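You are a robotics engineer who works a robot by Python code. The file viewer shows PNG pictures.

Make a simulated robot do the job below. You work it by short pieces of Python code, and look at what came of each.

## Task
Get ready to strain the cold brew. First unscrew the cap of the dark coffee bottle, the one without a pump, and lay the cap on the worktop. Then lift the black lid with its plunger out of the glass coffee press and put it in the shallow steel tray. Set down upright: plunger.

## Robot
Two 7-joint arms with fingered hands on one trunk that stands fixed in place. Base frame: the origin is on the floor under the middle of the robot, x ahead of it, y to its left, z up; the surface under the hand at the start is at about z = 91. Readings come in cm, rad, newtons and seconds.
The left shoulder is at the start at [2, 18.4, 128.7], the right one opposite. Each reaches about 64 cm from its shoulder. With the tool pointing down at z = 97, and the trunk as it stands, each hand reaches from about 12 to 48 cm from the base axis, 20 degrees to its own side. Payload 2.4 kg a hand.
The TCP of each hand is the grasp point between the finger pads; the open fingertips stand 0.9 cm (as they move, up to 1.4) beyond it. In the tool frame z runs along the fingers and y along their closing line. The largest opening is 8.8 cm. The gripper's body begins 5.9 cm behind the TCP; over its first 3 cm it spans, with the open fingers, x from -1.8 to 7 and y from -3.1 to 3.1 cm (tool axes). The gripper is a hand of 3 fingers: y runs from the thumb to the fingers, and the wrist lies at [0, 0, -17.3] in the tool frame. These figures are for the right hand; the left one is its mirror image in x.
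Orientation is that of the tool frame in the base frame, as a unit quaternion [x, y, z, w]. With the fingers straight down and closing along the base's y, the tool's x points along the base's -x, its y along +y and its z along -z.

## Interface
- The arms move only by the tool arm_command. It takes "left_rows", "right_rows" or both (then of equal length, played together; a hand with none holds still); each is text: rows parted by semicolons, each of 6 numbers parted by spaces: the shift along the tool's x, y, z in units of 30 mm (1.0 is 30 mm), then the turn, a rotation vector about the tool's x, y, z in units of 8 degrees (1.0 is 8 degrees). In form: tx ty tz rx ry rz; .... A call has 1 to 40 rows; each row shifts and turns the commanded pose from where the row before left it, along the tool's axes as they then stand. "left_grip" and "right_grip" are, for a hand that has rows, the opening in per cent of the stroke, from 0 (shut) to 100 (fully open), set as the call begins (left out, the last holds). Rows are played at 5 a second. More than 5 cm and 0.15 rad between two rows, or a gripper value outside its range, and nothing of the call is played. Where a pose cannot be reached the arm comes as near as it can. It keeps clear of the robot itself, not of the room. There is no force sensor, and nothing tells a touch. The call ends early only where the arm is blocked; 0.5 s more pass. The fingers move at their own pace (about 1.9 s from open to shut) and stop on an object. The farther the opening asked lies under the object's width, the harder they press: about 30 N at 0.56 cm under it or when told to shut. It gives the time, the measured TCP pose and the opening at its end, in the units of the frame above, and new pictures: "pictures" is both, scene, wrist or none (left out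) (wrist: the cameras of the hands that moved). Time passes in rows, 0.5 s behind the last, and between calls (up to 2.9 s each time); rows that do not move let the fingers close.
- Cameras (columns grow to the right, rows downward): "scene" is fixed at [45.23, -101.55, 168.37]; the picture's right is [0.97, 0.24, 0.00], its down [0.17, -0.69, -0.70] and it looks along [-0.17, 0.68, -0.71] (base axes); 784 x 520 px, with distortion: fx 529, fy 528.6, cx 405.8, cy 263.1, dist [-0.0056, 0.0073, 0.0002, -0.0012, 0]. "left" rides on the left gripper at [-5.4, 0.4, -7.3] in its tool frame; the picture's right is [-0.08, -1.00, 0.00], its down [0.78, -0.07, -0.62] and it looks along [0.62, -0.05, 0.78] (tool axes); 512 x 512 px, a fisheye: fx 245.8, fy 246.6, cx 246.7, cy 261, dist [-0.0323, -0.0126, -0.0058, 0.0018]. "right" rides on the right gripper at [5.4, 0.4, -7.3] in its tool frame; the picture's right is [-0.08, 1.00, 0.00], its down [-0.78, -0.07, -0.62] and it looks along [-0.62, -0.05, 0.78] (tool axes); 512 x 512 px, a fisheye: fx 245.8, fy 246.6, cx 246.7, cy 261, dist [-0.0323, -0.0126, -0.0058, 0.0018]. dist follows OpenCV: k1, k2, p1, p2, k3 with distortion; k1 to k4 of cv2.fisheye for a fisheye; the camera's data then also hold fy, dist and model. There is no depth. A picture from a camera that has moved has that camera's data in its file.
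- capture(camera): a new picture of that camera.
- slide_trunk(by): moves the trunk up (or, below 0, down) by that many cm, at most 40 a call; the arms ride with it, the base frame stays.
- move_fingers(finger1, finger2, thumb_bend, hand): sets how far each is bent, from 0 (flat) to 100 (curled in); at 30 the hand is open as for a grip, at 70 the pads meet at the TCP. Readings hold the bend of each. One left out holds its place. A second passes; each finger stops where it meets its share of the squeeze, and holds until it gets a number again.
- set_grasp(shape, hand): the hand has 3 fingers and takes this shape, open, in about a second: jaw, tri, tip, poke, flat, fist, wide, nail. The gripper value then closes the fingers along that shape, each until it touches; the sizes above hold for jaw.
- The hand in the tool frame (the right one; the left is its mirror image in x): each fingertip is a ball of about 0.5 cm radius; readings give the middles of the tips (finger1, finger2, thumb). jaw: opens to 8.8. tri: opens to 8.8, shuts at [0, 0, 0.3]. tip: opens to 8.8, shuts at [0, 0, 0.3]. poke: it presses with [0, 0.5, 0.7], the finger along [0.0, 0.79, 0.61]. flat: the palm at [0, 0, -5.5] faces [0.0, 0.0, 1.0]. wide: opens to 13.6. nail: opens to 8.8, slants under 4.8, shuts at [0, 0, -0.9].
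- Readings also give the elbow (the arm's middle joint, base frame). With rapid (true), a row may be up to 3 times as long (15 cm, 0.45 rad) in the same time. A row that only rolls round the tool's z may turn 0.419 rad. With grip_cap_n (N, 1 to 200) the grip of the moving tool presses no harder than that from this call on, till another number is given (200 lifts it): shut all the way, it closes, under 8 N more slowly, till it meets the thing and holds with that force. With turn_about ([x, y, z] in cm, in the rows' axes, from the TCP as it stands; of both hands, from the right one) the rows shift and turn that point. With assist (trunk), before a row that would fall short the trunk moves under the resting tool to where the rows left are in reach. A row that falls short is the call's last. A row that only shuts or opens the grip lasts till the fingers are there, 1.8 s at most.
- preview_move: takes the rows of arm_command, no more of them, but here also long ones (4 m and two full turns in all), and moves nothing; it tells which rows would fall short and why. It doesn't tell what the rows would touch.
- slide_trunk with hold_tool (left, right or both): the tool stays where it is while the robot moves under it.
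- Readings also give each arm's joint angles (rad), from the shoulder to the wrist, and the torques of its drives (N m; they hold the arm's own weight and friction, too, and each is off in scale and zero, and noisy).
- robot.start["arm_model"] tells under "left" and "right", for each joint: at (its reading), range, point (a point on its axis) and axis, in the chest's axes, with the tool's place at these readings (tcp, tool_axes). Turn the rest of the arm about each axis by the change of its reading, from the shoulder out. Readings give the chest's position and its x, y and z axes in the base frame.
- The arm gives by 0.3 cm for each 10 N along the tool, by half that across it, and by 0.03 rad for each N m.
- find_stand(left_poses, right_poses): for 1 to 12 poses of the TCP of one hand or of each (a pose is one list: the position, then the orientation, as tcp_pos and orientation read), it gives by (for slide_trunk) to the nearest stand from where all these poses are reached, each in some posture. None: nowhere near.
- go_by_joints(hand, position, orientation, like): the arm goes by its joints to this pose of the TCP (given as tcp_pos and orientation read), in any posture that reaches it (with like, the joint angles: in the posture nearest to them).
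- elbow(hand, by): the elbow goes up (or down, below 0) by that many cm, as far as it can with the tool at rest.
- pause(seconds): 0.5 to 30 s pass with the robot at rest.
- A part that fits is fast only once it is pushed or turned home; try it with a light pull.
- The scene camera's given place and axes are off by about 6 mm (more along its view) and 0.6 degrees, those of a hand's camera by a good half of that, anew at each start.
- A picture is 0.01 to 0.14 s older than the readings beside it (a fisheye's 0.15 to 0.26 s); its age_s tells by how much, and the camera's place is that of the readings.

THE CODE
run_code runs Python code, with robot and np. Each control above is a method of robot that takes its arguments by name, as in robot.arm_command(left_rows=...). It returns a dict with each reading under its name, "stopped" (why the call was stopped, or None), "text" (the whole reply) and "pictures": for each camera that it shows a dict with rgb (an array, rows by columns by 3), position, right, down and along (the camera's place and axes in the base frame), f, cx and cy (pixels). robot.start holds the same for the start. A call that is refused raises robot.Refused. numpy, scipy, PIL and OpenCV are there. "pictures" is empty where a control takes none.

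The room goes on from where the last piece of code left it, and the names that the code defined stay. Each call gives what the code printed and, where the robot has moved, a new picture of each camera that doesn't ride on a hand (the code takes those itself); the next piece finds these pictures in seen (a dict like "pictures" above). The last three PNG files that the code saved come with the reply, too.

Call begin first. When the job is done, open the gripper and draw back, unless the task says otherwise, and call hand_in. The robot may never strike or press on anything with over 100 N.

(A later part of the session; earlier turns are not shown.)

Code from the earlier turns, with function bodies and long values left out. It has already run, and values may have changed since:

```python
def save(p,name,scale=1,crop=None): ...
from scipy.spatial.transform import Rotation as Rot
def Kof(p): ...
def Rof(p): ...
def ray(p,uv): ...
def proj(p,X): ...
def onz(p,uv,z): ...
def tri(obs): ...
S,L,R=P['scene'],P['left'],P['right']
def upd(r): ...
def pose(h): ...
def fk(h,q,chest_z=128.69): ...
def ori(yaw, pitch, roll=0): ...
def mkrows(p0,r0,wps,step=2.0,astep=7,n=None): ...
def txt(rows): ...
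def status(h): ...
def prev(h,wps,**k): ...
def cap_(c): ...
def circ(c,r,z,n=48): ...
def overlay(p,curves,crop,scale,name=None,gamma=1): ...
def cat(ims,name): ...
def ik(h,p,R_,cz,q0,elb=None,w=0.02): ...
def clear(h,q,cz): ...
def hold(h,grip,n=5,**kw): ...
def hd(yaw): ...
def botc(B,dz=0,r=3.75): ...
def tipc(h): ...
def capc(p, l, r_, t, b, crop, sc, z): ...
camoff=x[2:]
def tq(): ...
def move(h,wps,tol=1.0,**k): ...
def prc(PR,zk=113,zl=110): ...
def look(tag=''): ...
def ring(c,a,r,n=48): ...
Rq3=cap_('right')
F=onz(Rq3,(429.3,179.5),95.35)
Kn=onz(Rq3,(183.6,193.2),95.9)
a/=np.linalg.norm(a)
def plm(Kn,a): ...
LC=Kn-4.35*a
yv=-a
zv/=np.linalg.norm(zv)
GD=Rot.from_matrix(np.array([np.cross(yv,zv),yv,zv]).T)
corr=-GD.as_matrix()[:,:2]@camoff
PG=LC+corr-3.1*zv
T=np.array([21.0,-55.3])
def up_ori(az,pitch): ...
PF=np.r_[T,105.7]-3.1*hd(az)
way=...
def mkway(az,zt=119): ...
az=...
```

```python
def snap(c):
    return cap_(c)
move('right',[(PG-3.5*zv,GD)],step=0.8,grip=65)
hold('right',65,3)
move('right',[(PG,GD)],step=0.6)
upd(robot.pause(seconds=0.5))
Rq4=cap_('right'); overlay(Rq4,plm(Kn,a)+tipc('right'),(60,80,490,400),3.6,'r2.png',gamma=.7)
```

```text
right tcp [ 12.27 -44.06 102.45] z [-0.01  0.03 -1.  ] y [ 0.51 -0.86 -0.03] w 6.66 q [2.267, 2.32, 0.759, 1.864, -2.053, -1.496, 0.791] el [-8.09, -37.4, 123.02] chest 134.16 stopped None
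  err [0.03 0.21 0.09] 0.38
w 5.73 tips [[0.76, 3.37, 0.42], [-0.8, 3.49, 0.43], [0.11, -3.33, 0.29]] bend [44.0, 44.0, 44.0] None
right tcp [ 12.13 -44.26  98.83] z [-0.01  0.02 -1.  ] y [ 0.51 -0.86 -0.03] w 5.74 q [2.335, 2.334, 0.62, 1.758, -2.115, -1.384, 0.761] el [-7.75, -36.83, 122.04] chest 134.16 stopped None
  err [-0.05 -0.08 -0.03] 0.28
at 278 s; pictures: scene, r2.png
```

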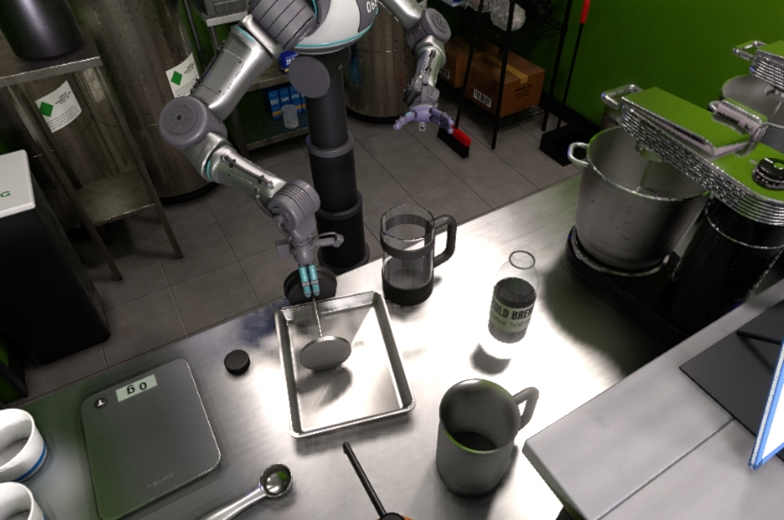

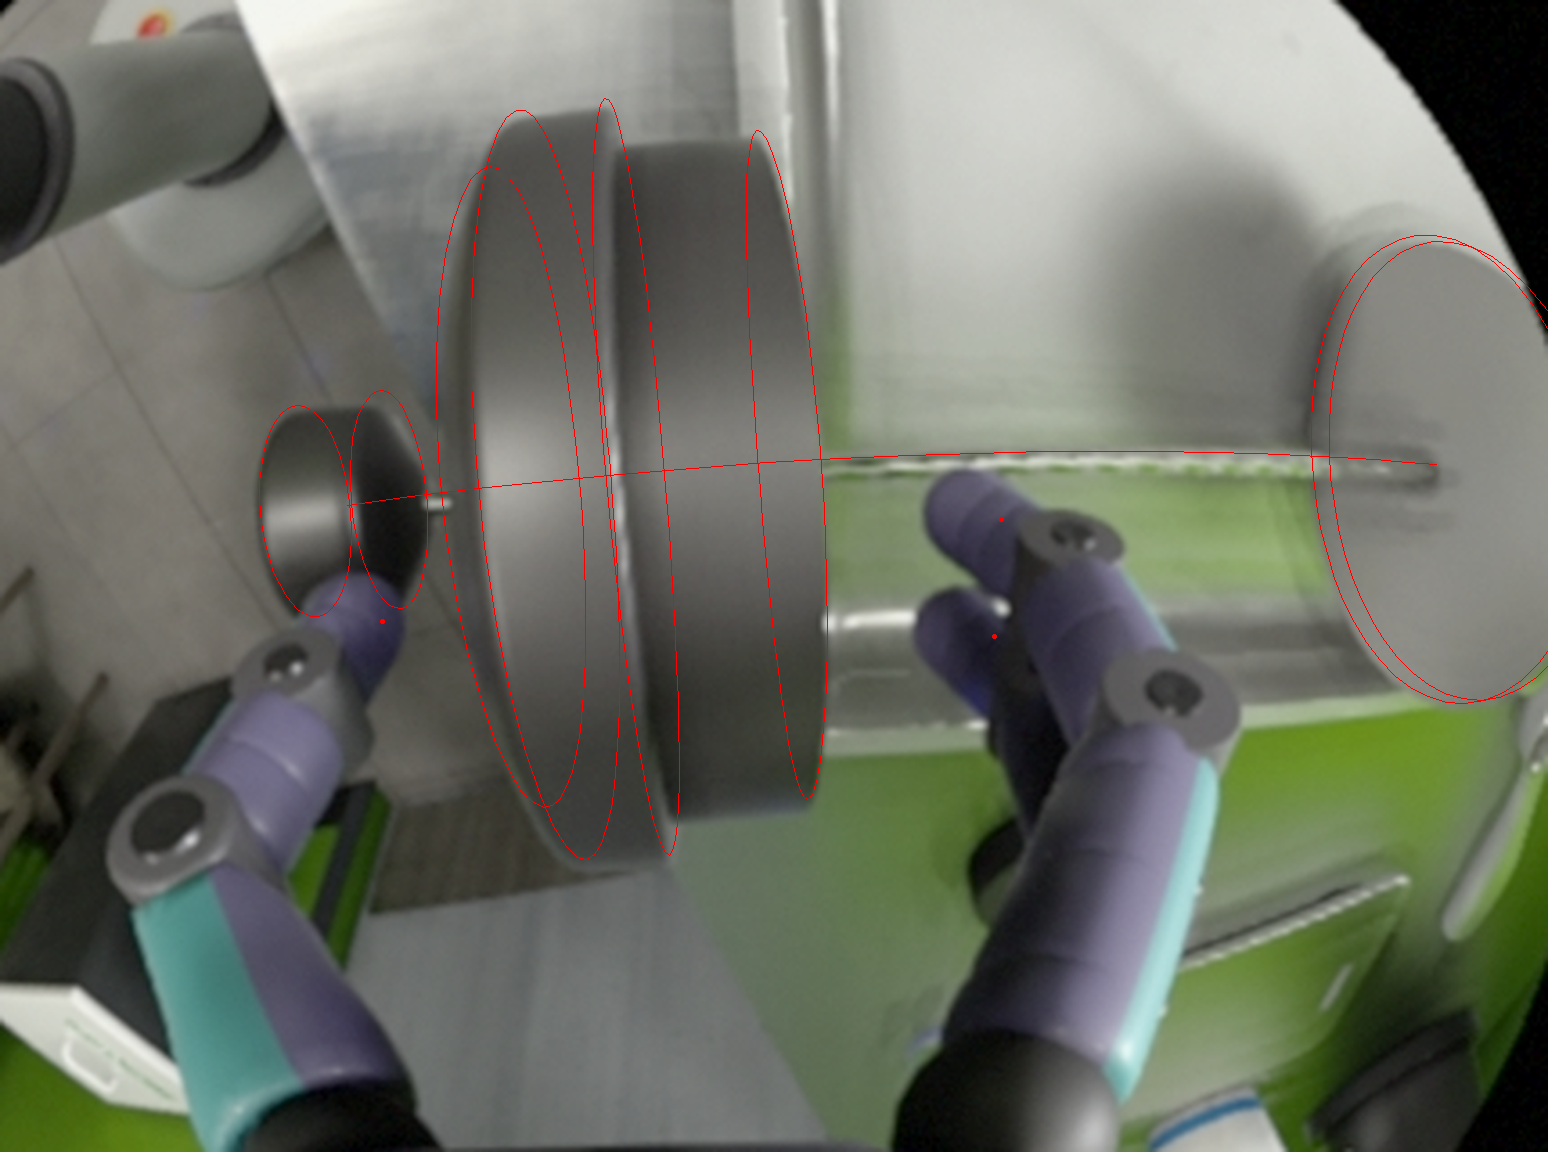

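```python
hold('right',0,12,grip_cap_n=20)
Ra=cap_('right'); Sa=cap_('scene'); print(tq()[0])
move('right',[(PG+[0,0,1.5],GD)],step=0.3)
r=upd(robot.pause(seconds=1.0)); print(r['right_fingertips'],r['right_gripper_width'],tq()[0])
Rb=cap_('right'); Sb=cap_('scene')
cat([overlay(x,[],(60,80,512,400),1.9,gamma=.7) for x in (Ra,Rb)],'r1.png')
cat([overlay(x,[],(260,230,430,440),4,gamma=.7) for x in (Sa,Sb)],'s.png')
```

```text
w 2.57 tips [[0.81, 1.61, 0.25], [-0.87, 1.63, 0.44], [0.03, -2.03, 0.23]] bend [60.0, 60.0, 56.0] None
[-0.75, -4.03, 2.8, 0.88, 0.0, 0.07, 0.07]
right tcp [ 12.39 -44.4  100.38] z [-0.02  0.02 -1.  ] y [ 0.51 -0.86 -0.03] w 2.53 q [2.302, 2.311, 0.672, 1.803, -2.086, -1.431, 0.785] el [-7.79, -37.09, 122.71] chest 134.16 stopped None
  err [ 0.21 -0.22  0.02] 0.25
[[0.76, 1.7, 0.43], [-0.87, 1.63, 0.44], [0.03, -2.03, 0.23]] 2.53 [-0.62, -3.97, 2.9, 0.92, 0.01, 0.05, 0.05]
at 284 s; pictures: scene, r1.png, s.png
```

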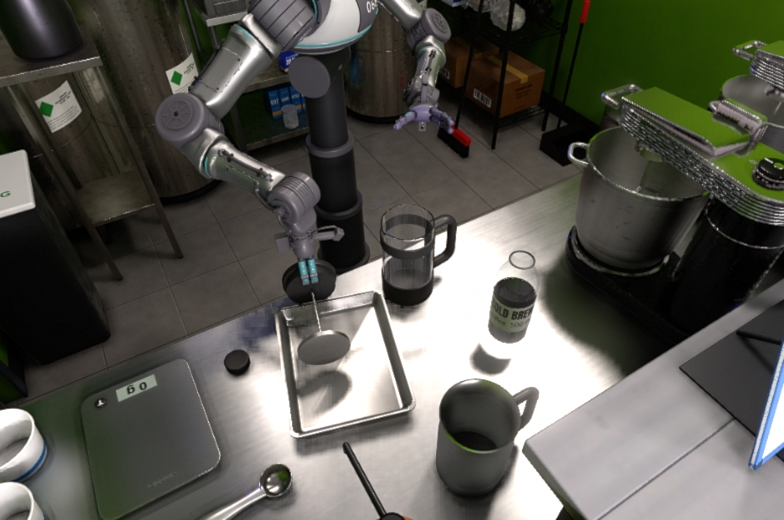

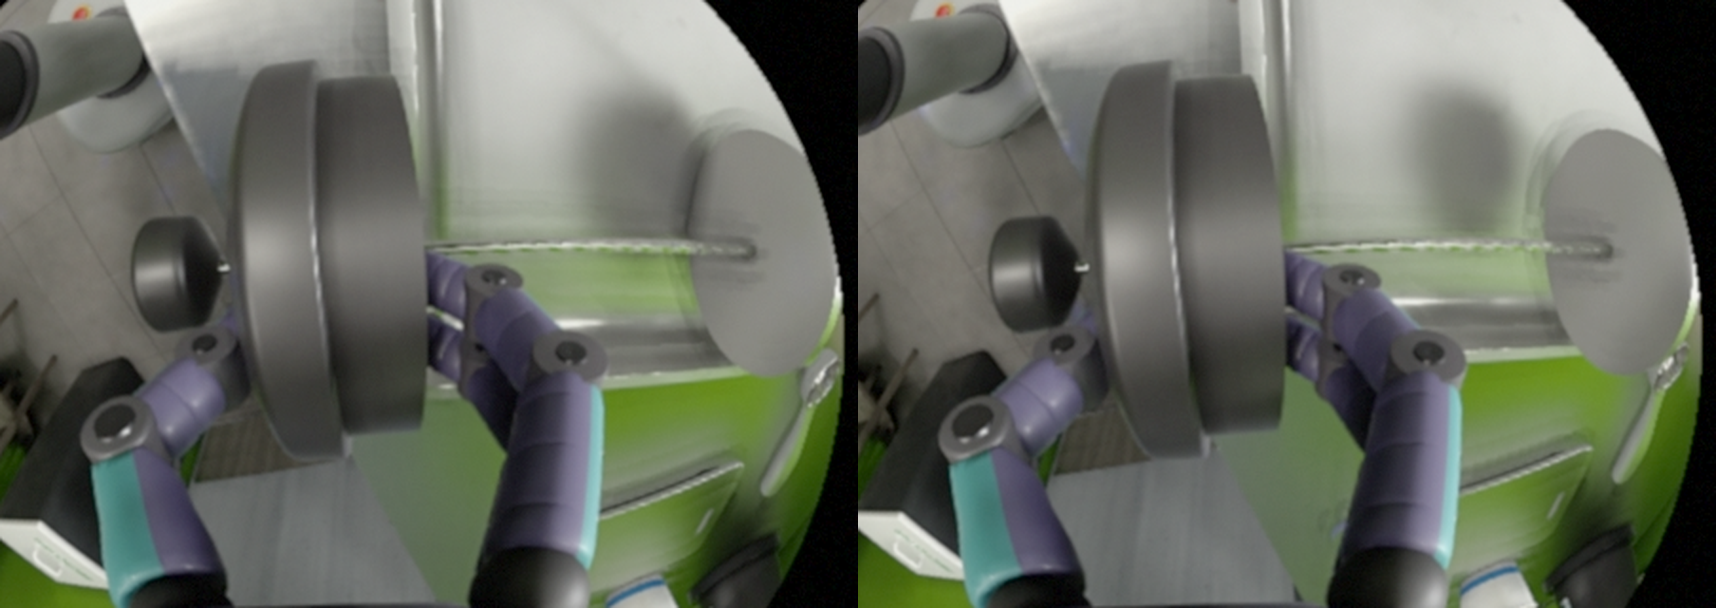

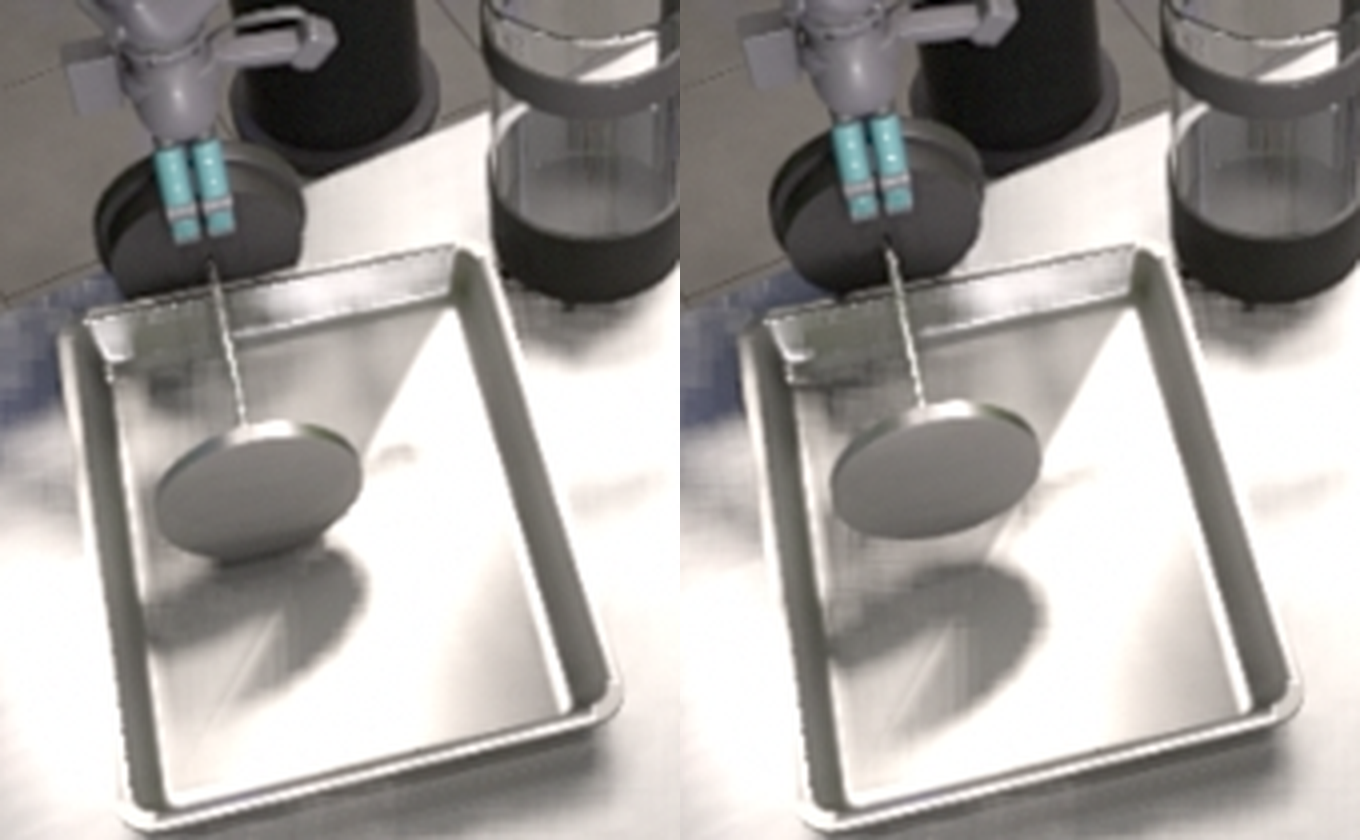

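```python
way=mkway(-10)
move('right',[(PG+[0,0,6],GD),way[1]],step=1.0,astep=4)
move('right',[way[2]],step=1.0,astep=5)
upd(robot.pause(seconds=0.5)); Rc=cap_('right')
cat([overlay(x,[],(60,80,512,400),1.9,gamma=.7) for x in (Rb,Rc)],'r1.png')
prev('right',way[3:],step=3,astep=7)
```

```text
right tcp [ 14.82 -50.93 118.96] z [-0. -0. -1.] y [ 0.52 -0.86 -0.  ] w 2.53 q [1.944, 1.984, 1.466, 1.662, -1.702, -1.822, 0.696] el [-4.56, -41.23, 131.28] chest 134.13 stopped None
  err [-0.18  0.07 -0.04] 0.31
right tcp [ 15.06 -51.95 119.06] z [-0.    0.01 -1.  ] y [0.87 0.5  0.  ] w 2.57 q [1.859, 1.955, 1.508, 1.588, -1.67, -1.78, -0.897] el [-4.2, -41.42, 132.19] chest 134.13 stopped None
  err [0.06 0.05 0.06] 0.32
35 every row is in reach
right fingertips at the last pose, as now bent (base frame): [[12.2, -54.5, 104.1], [12.5, -52.9, 104.1], [12.2, -53.7, 107.7]]
at 293 s; pictures: scene, r1.png
```

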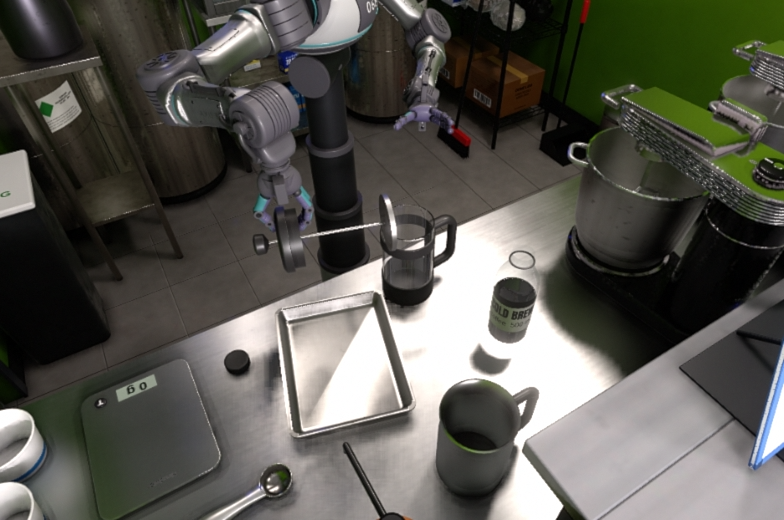

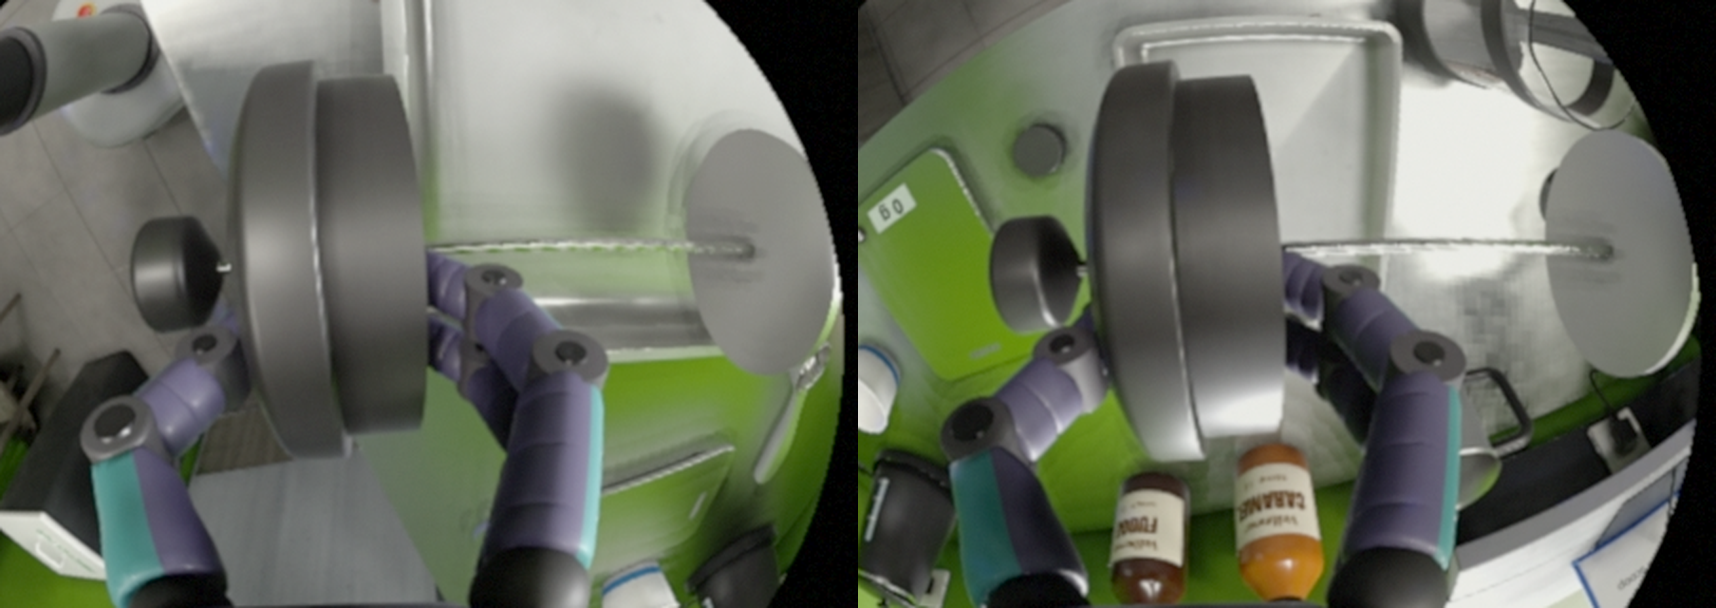

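```python
move('right',[way[3]],step=1.0,astep=5)
r=prev('right',way[4:7],step=1.0,astep=3.5)
if 'every row' in r['text']:
    move('right',way[4:5],step=1.0,astep=3.5)
    move('right',way[5:6],step=1.0,astep=3.5)
    upd(robot.pause(seconds=0.6)); Rd=cap_('right')
    cat([overlay(x,[],(60,80,512,400),1.9,gamma=.7) for x in (Rb,Rd)],'r1.png')
```

```text
right tcp [ 14.96 -51.99 119.05] z [ 0. -0. -1.] y [-0.52  0.86 -0.  ] w 2.57 q [1.794, 1.957, 1.545, 1.59, -1.651, -1.751, -2.485] el [-4.08, -41.51, 132.61] chest 134.13 stopped None
  err [-0.04  0.01  0.05] 0.28
37 every row is in reach
right fingertips at the last pose, as now bent (base frame): [[18.0, -55.5, 104.1], [18.3, -53.9, 104.1], [18.1, -54.7, 107.7]]
right tcp [ 16.97 -52.9  116.08] z [ 0.58 -0.4  -0.71] y [-0.58  0.4  -0.7 ] w 2.57 q [1.899, 2.416, 1.262, 2.042, -2.077, -0.857, -2.786] el [-12.92, -36.11, 128.32] chest 134.18 stopped None
  err [-0.03  0.1   0.08] 0.33
right tcp [ 18.01 -54.84 112.65] z [ 0.98 -0.17  0.  ] y [ 0. -0. -1.] w 2.59 q [1.747, 2.019, 0.449, 1.312, -2.042, 1.073, -2.754] el [-6.74, -40.63, 130.07] chest 134.12 stopped None
  err [ 0.06 -0.08 -0.05] 0.26
at 305 s; pictures: scene, r1.png
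```

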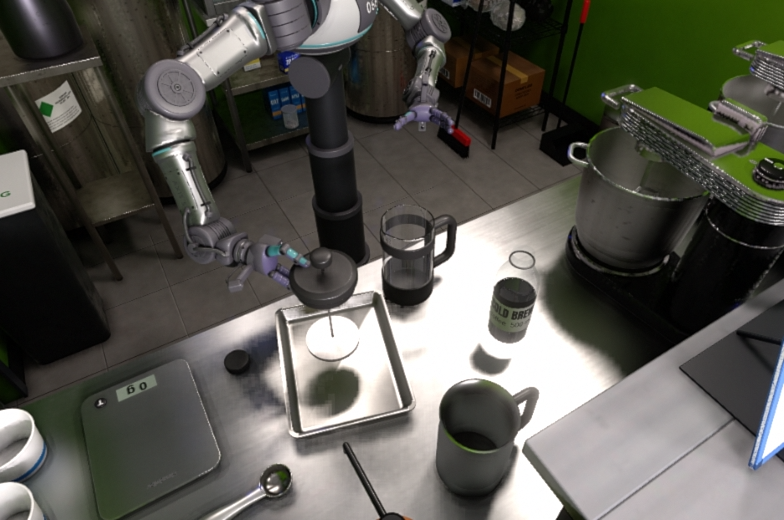

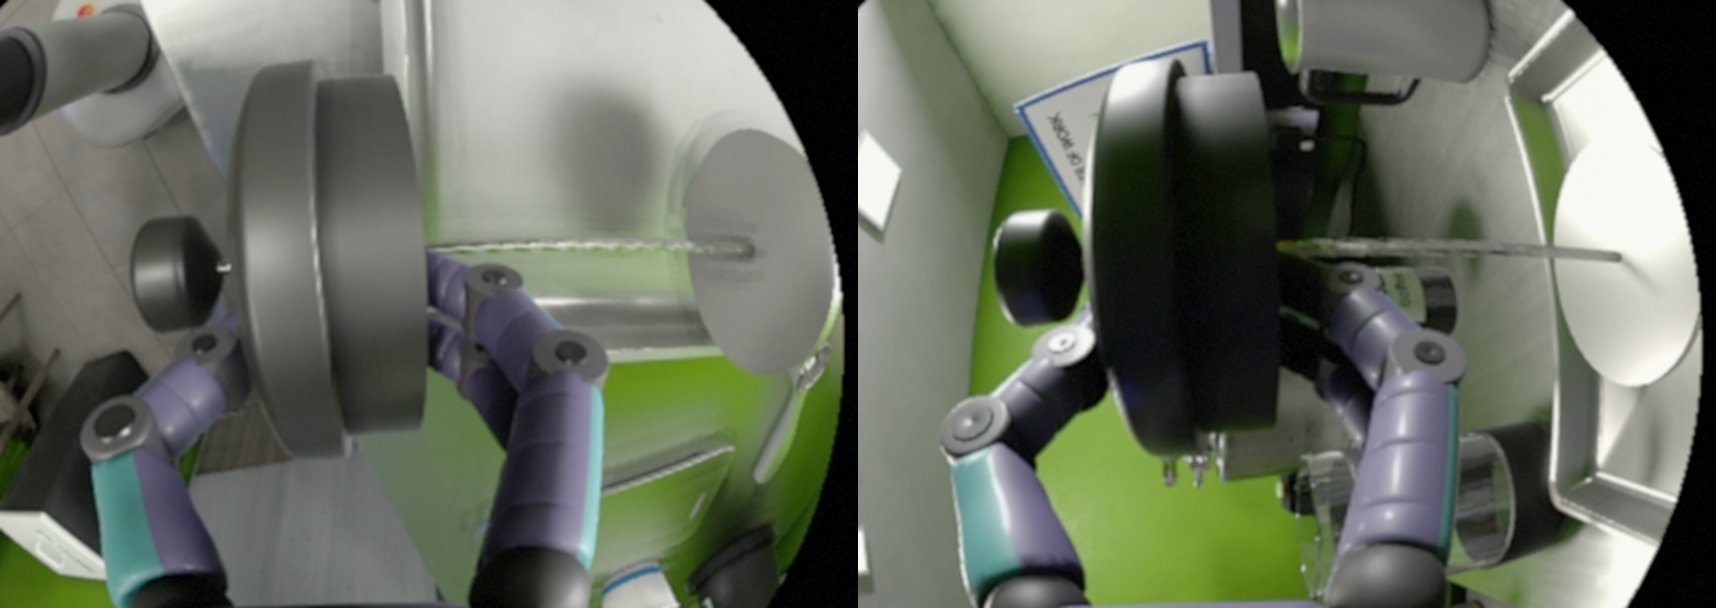

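```python
Ld=cap_('left'); Sd=cap_('scene')
p,R_=pose('right'); M=R_.as_matrix()
Kv=p+3.1*M[:,2]+np.array([0,0,4.5]); av=np.array([0,0,1.])
overlay(Ld,plm(Kv,av),(250,130,380,310),6,'l1.png',gamma=.7)
overlay(Sd,plm(Kv,av),(270,230,390,380),7,'s.png',gamma=.8)
overlay(Rd,plm(Kv,av),(60,80,512,400),3.4,'r1.png',gamma=.7)
```

```text
at 305 s; pictures: l1.png, s.png, r1.png
```

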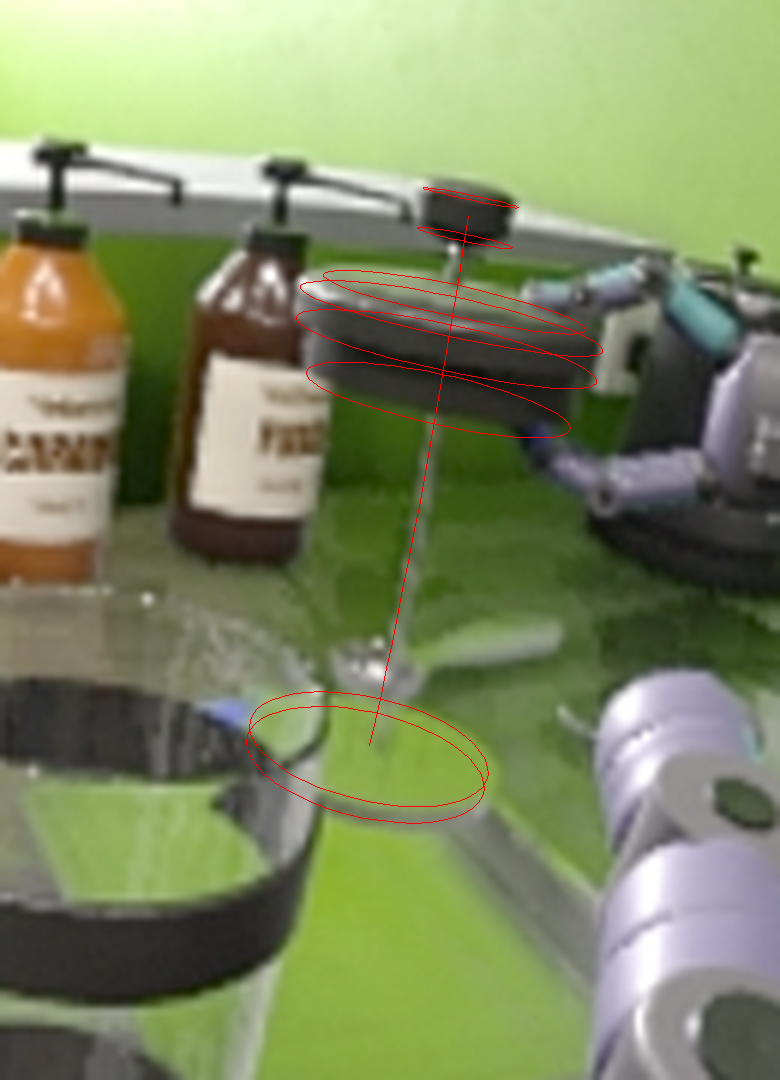

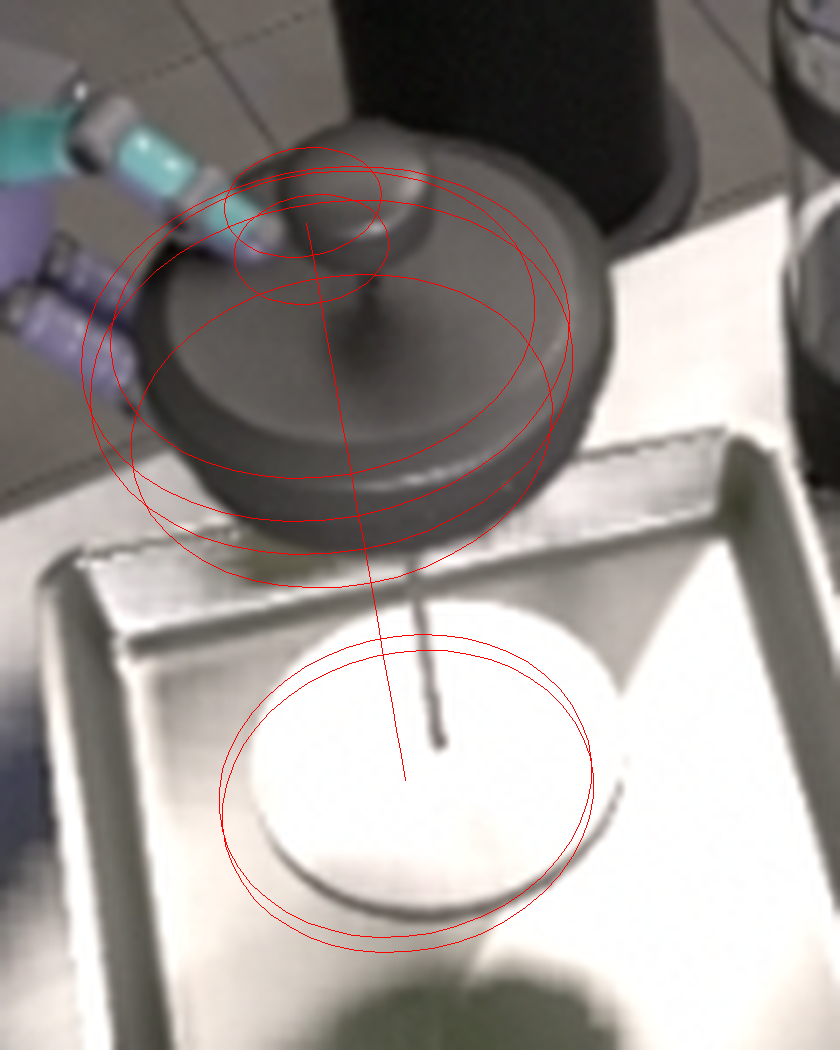

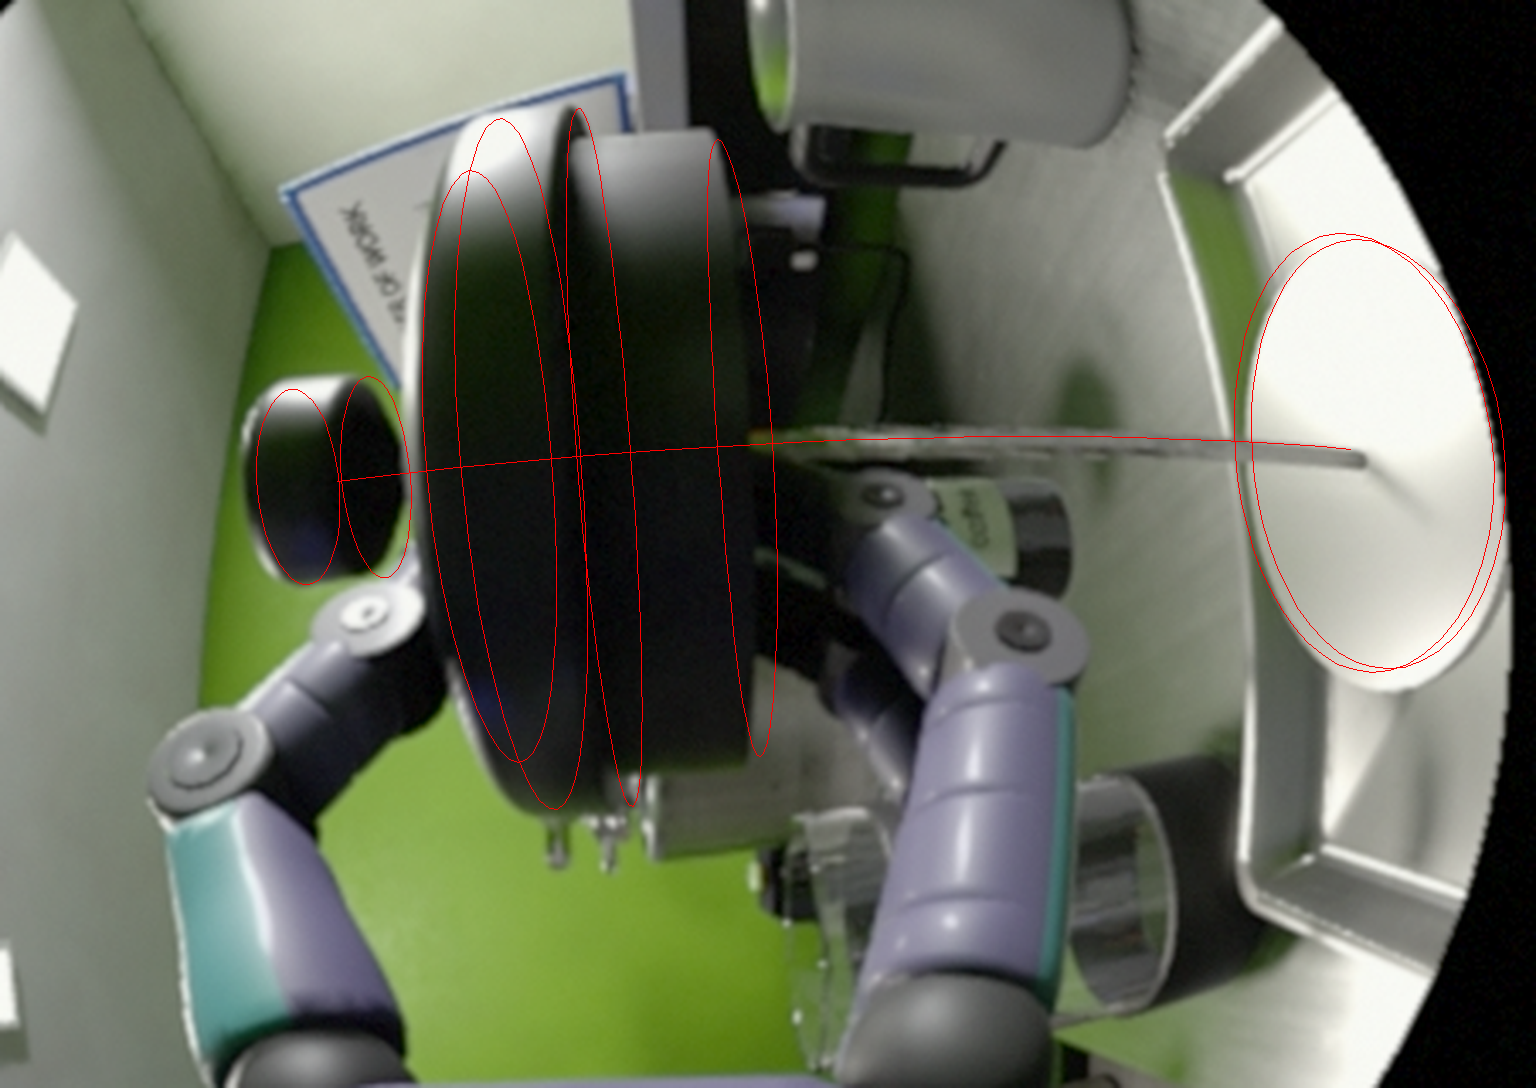

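```python
GU=up_ori(-10,-1)
move('right',[(np.r_[pose('right')[0][:2],112.6],GU)])
r=upd(robot.slide_trunk(by=-5.6,hold_tool='left')); status('right')
ts=[]
for i in range(3):
    upd(robot.pause(seconds=0.5)); ts.append(tq()[0]); print(ts[-1])
Re=cap_('right'); Se=cap_('scene'); Le=cap_('left')
cat([overlay(Re,[],(330,90,512,370),3,gamma=.9),overlay(Se,[],(290,310,390,410),8,gamma=1.3)],'r1.png')
```

```text
right tcp [ 17.99 -54.85 112.6 ] z [ 0.98 -0.18  0.02] y [ 0.02  0.   -1.  ] w 2.59 q [1.775, 2.018, 0.422, 1.297, -2.039, 1.087, -2.749] el [-6.73, -40.68, 129.85] chest 134.12 stopped None
  err [-0.03 -0.01  0.  ] 0.38
right tcp [ 17.91 -54.9  106.98] z [ 0.98 -0.18  0.02] y [ 0.02  0.01 -1.  ] w 2.59 q [1.78, 2.011, 0.405, 1.292, -2.028, 1.098, -2.752] el [-6.69, -40.64, 124.54] chest 128.57 stopped None
[-1.05, -1.53, 2.47, -0.84, 0.19, 0.55, 0.05]
[-1.15, -1.48, 2.39, -0.74, 0.19, 0.54, 0.04]
[-1.12, -1.52, 2.35, -0.94, 0.18, 0.54, 0.01]
at 309 s; pictures: scene, r1.png
```

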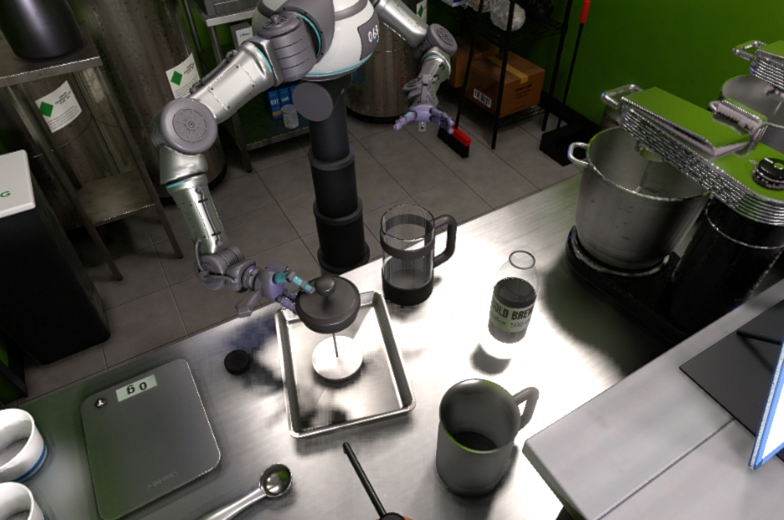

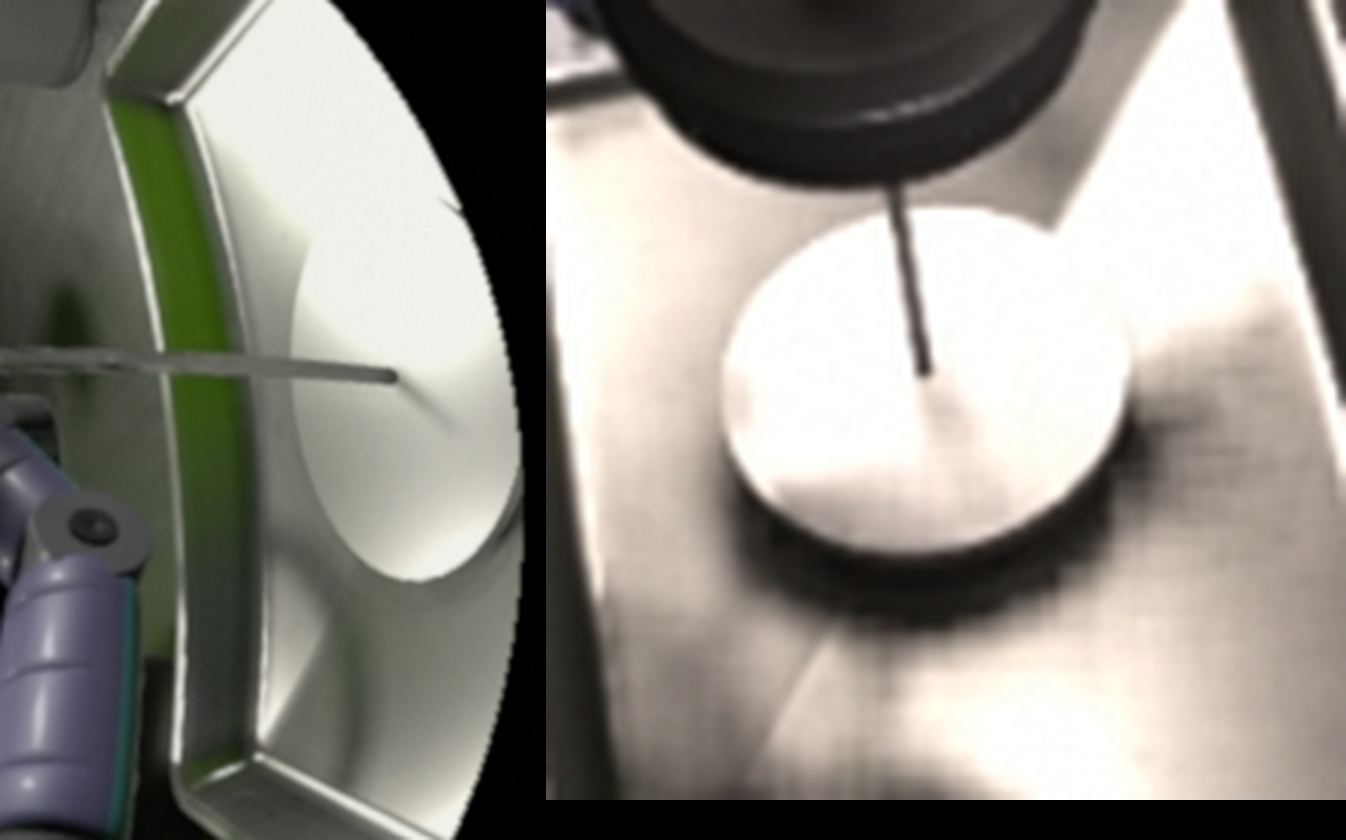

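```python
t0=np.mean(ts,0)
for i in range(8):
    r=upd(robot.slide_trunk(by=-0.2)); t=np.array(tq()[0]); print(pose('right')[0],r['chest position'][2],t-t0,r['right_gripper_width'])
    if abs(t[5]-t0[5])>0.07 or abs(t[4]-t0[4])>0.09 or pose('right')[0][2]<105.6: break
upd(robot.pause(seconds=0.5)); print(np.array(tq()[0])-t0)
Rf=cap_('right'); Sf=cap_('scene')
cat([overlay(Rf,[],(330,90,512,370),3,gamma=.9),overlay(Sf,[],(290,310,390,410),8,gamma=1.3)],'r1.png')
```

```text
[ 18.04 -54.83 106.86] 128.58 [-0.26 -0.33  0.17  0.04 -0.01 -0.04  0.02] 2.59
[ 17.96 -54.86 106.58] 128.41 [ 0.32 -0.37 -0.11  0.   -0.01  0.03 -0.  ] 2.59
[ 18.03 -54.8  106.44] 127.95 [ 0.27 -0.13 -0.26 -0.27 -0.01  0.04 -0.01] 2.59
[ 18.04 -54.71 106.22] 127.96 [-0.36 -0.22 -1.17 -0.15 -0.14 -0.72  0.06] 2.63
[-0.53  0.15 -1.03 -0.05 -0.13 -0.78  0.03]
at 312 s; pictures: scene, r1.png
```

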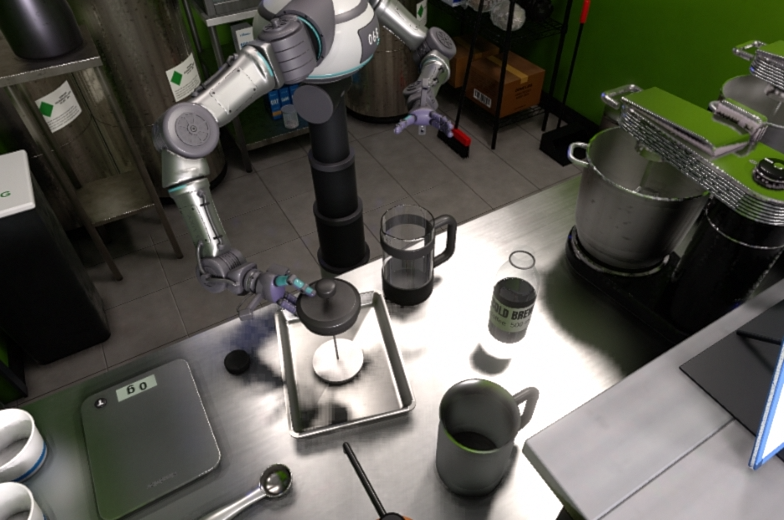

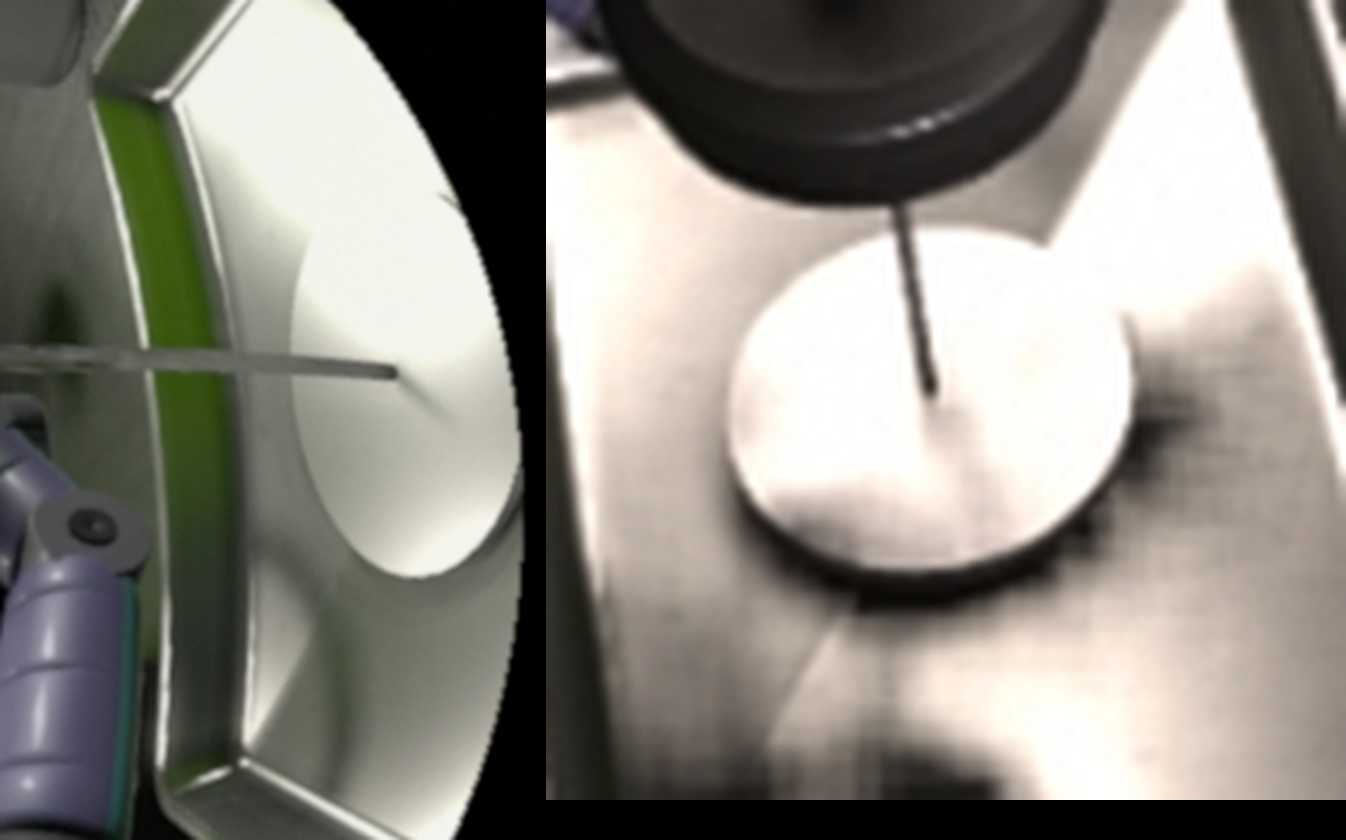

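```python
hold('right',45,6); print(tq()[0])
hold('right',65,6); print(tq()[0])
Rg=cap_('right'); Lg=cap_('left')
cat([overlay(Rg,[],(60,80,512,400),2.2,gamma=.7),overlay(Lg,[],(250,150,380,330),4,gamma=.7)],'r1.png')
p,R_=pose('right')
prev('right',[(p-7*hd(-10),GU),(p-7*hd(-10)+[0,0,8],GU)],step=0.8)
```

```text
w 3.98 tips [[0.89, 2.5, 0.3], [-0.79, 2.54, 0.32], [-0.01, -2.59, 0.2]] bend [52.0, 53.0, 50.0] None
[-1.41, -1.57, 1.97, -0.85, 0.09, 0.28, 0.04]
w 5.47 tips [[0.77, 3.42, 0.27], [-0.89, 3.4, 0.26], [-0.05, -3.47, 0.23]] bend [44.0, 44.0, 46.0] None
[-1.43, -1.54, 1.92, -0.86, 0.09, 0.29, 0.03]
19 every row is in reach
right fingertips at the last pose, as now bent (base frame): [[11.2, -54.4, 110.7], [11.5, -52.8, 110.7], [11.2, -53.6, 117.5]]
at 316 s; pictures: scene, r1.png
```

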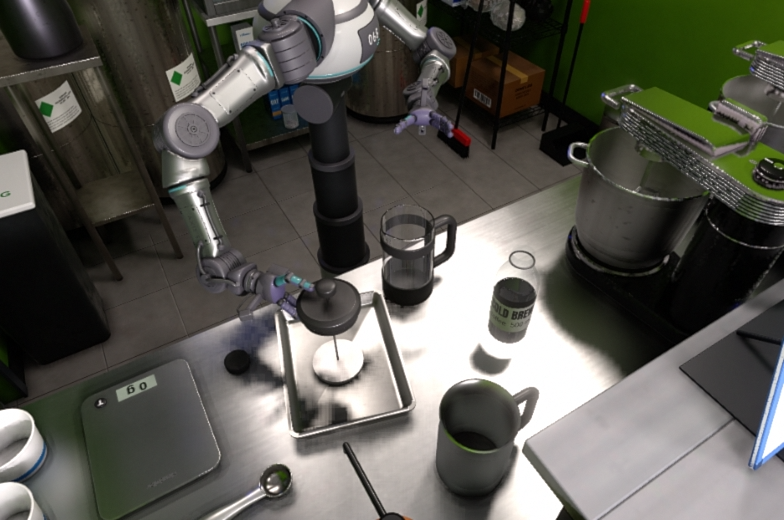

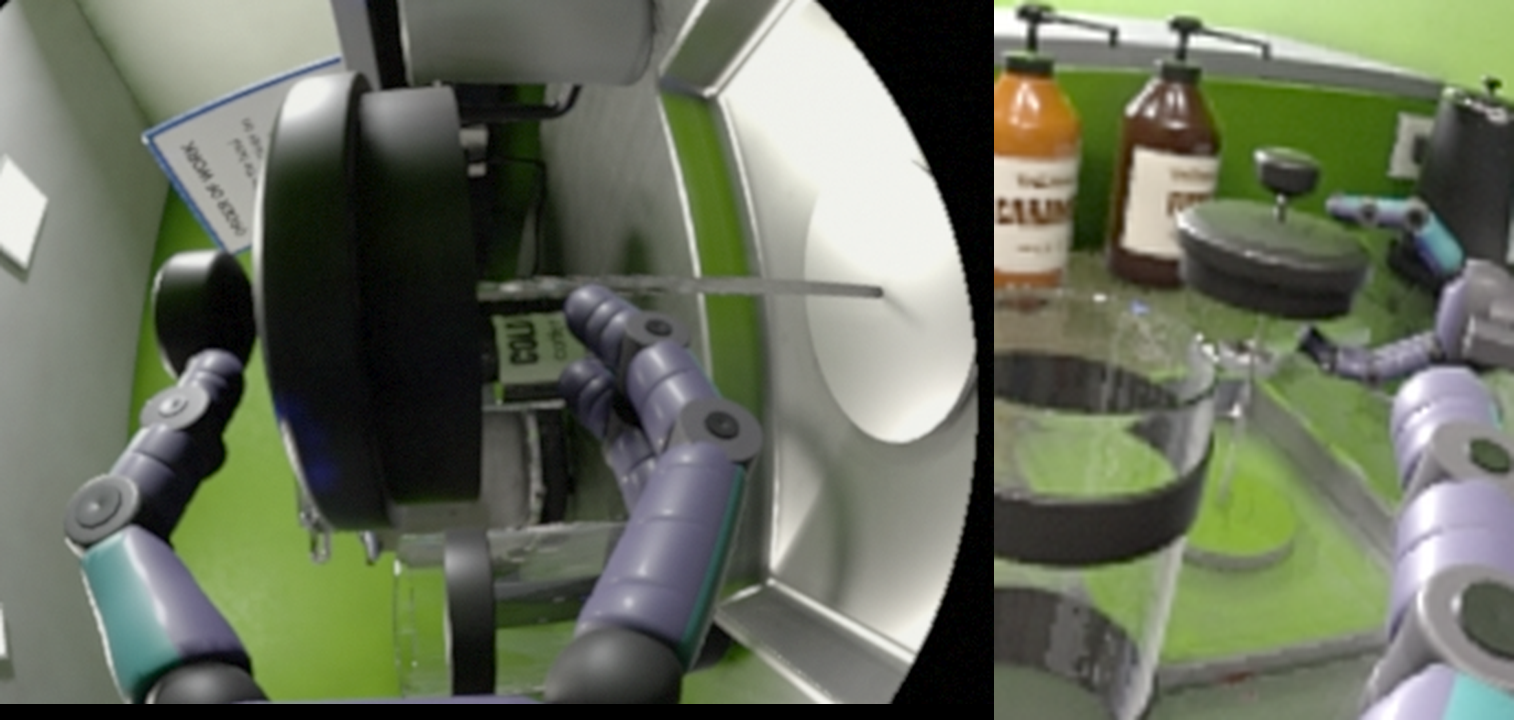

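```python
move('right',[(p-7*hd(-10),GU)],step=0.7)
hold('right',100,5,grip_cap_n=200)
Rh=cap_('right')
r=upd(robot.slide_trunk(by=18)); status('right'); status('left')
upd(robot.pause(seconds=4))
Sz=cap_('scene')
cat([overlay(S,[],(200,170,580,470),2.3),overlay(Sz,[],(200,170,580,470),2.3)],'s.png')
overlay(Rh,[],(0,0,512,512),1.6,'r1.png',gamma=.7)
overlay(cap_('left'),[],(100,150,450,450),3,'l1.png',gamma=.8)
```

```text
right tcp [ 11.14 -53.63 106.14] z [ 0.99 -0.17  0.02] y [ 0.02 -0.   -1.  ] w 5.47 q [1.653, 2.129, 0.391, 1.295, -2.087, 1.276, -2.733] el [-9.93, -39.07, 124.85] chest 127.95 stopped None
  err [-0.08  0.06  0.06] 0.22
w 8.71 tips [[0.86, 4.85, 0.35], [-0.88, 4.93, 0.28], [0.08, -4.98, 0.18]] bend [30.0, 30.0, 31.0] None
right tcp [ 11.15 -53.63 124.21] z [ 0.99 -0.17  0.02] y [ 0.02 -0.   -1.  ] w 8.71 q [1.642, 2.145, 0.422, 1.307, -2.108, 1.258, -2.726] el [-9.89, -39.03, 142.24] chest 145.66 stopped None
left tcp [ 26.78 -16.93 133.17] z [ 0.25 -0.95  0.17] y [0.97 0.26 0.  ] w 8.71 q [0.899, 0.246, 1.593, 1.861, -1.1, 0.307, 0.403] el [20.65, 21.58, 130.99] chest 145.66 stopped None
at 327 s; pictures: scene, s.png, r1.png, l1.png
```

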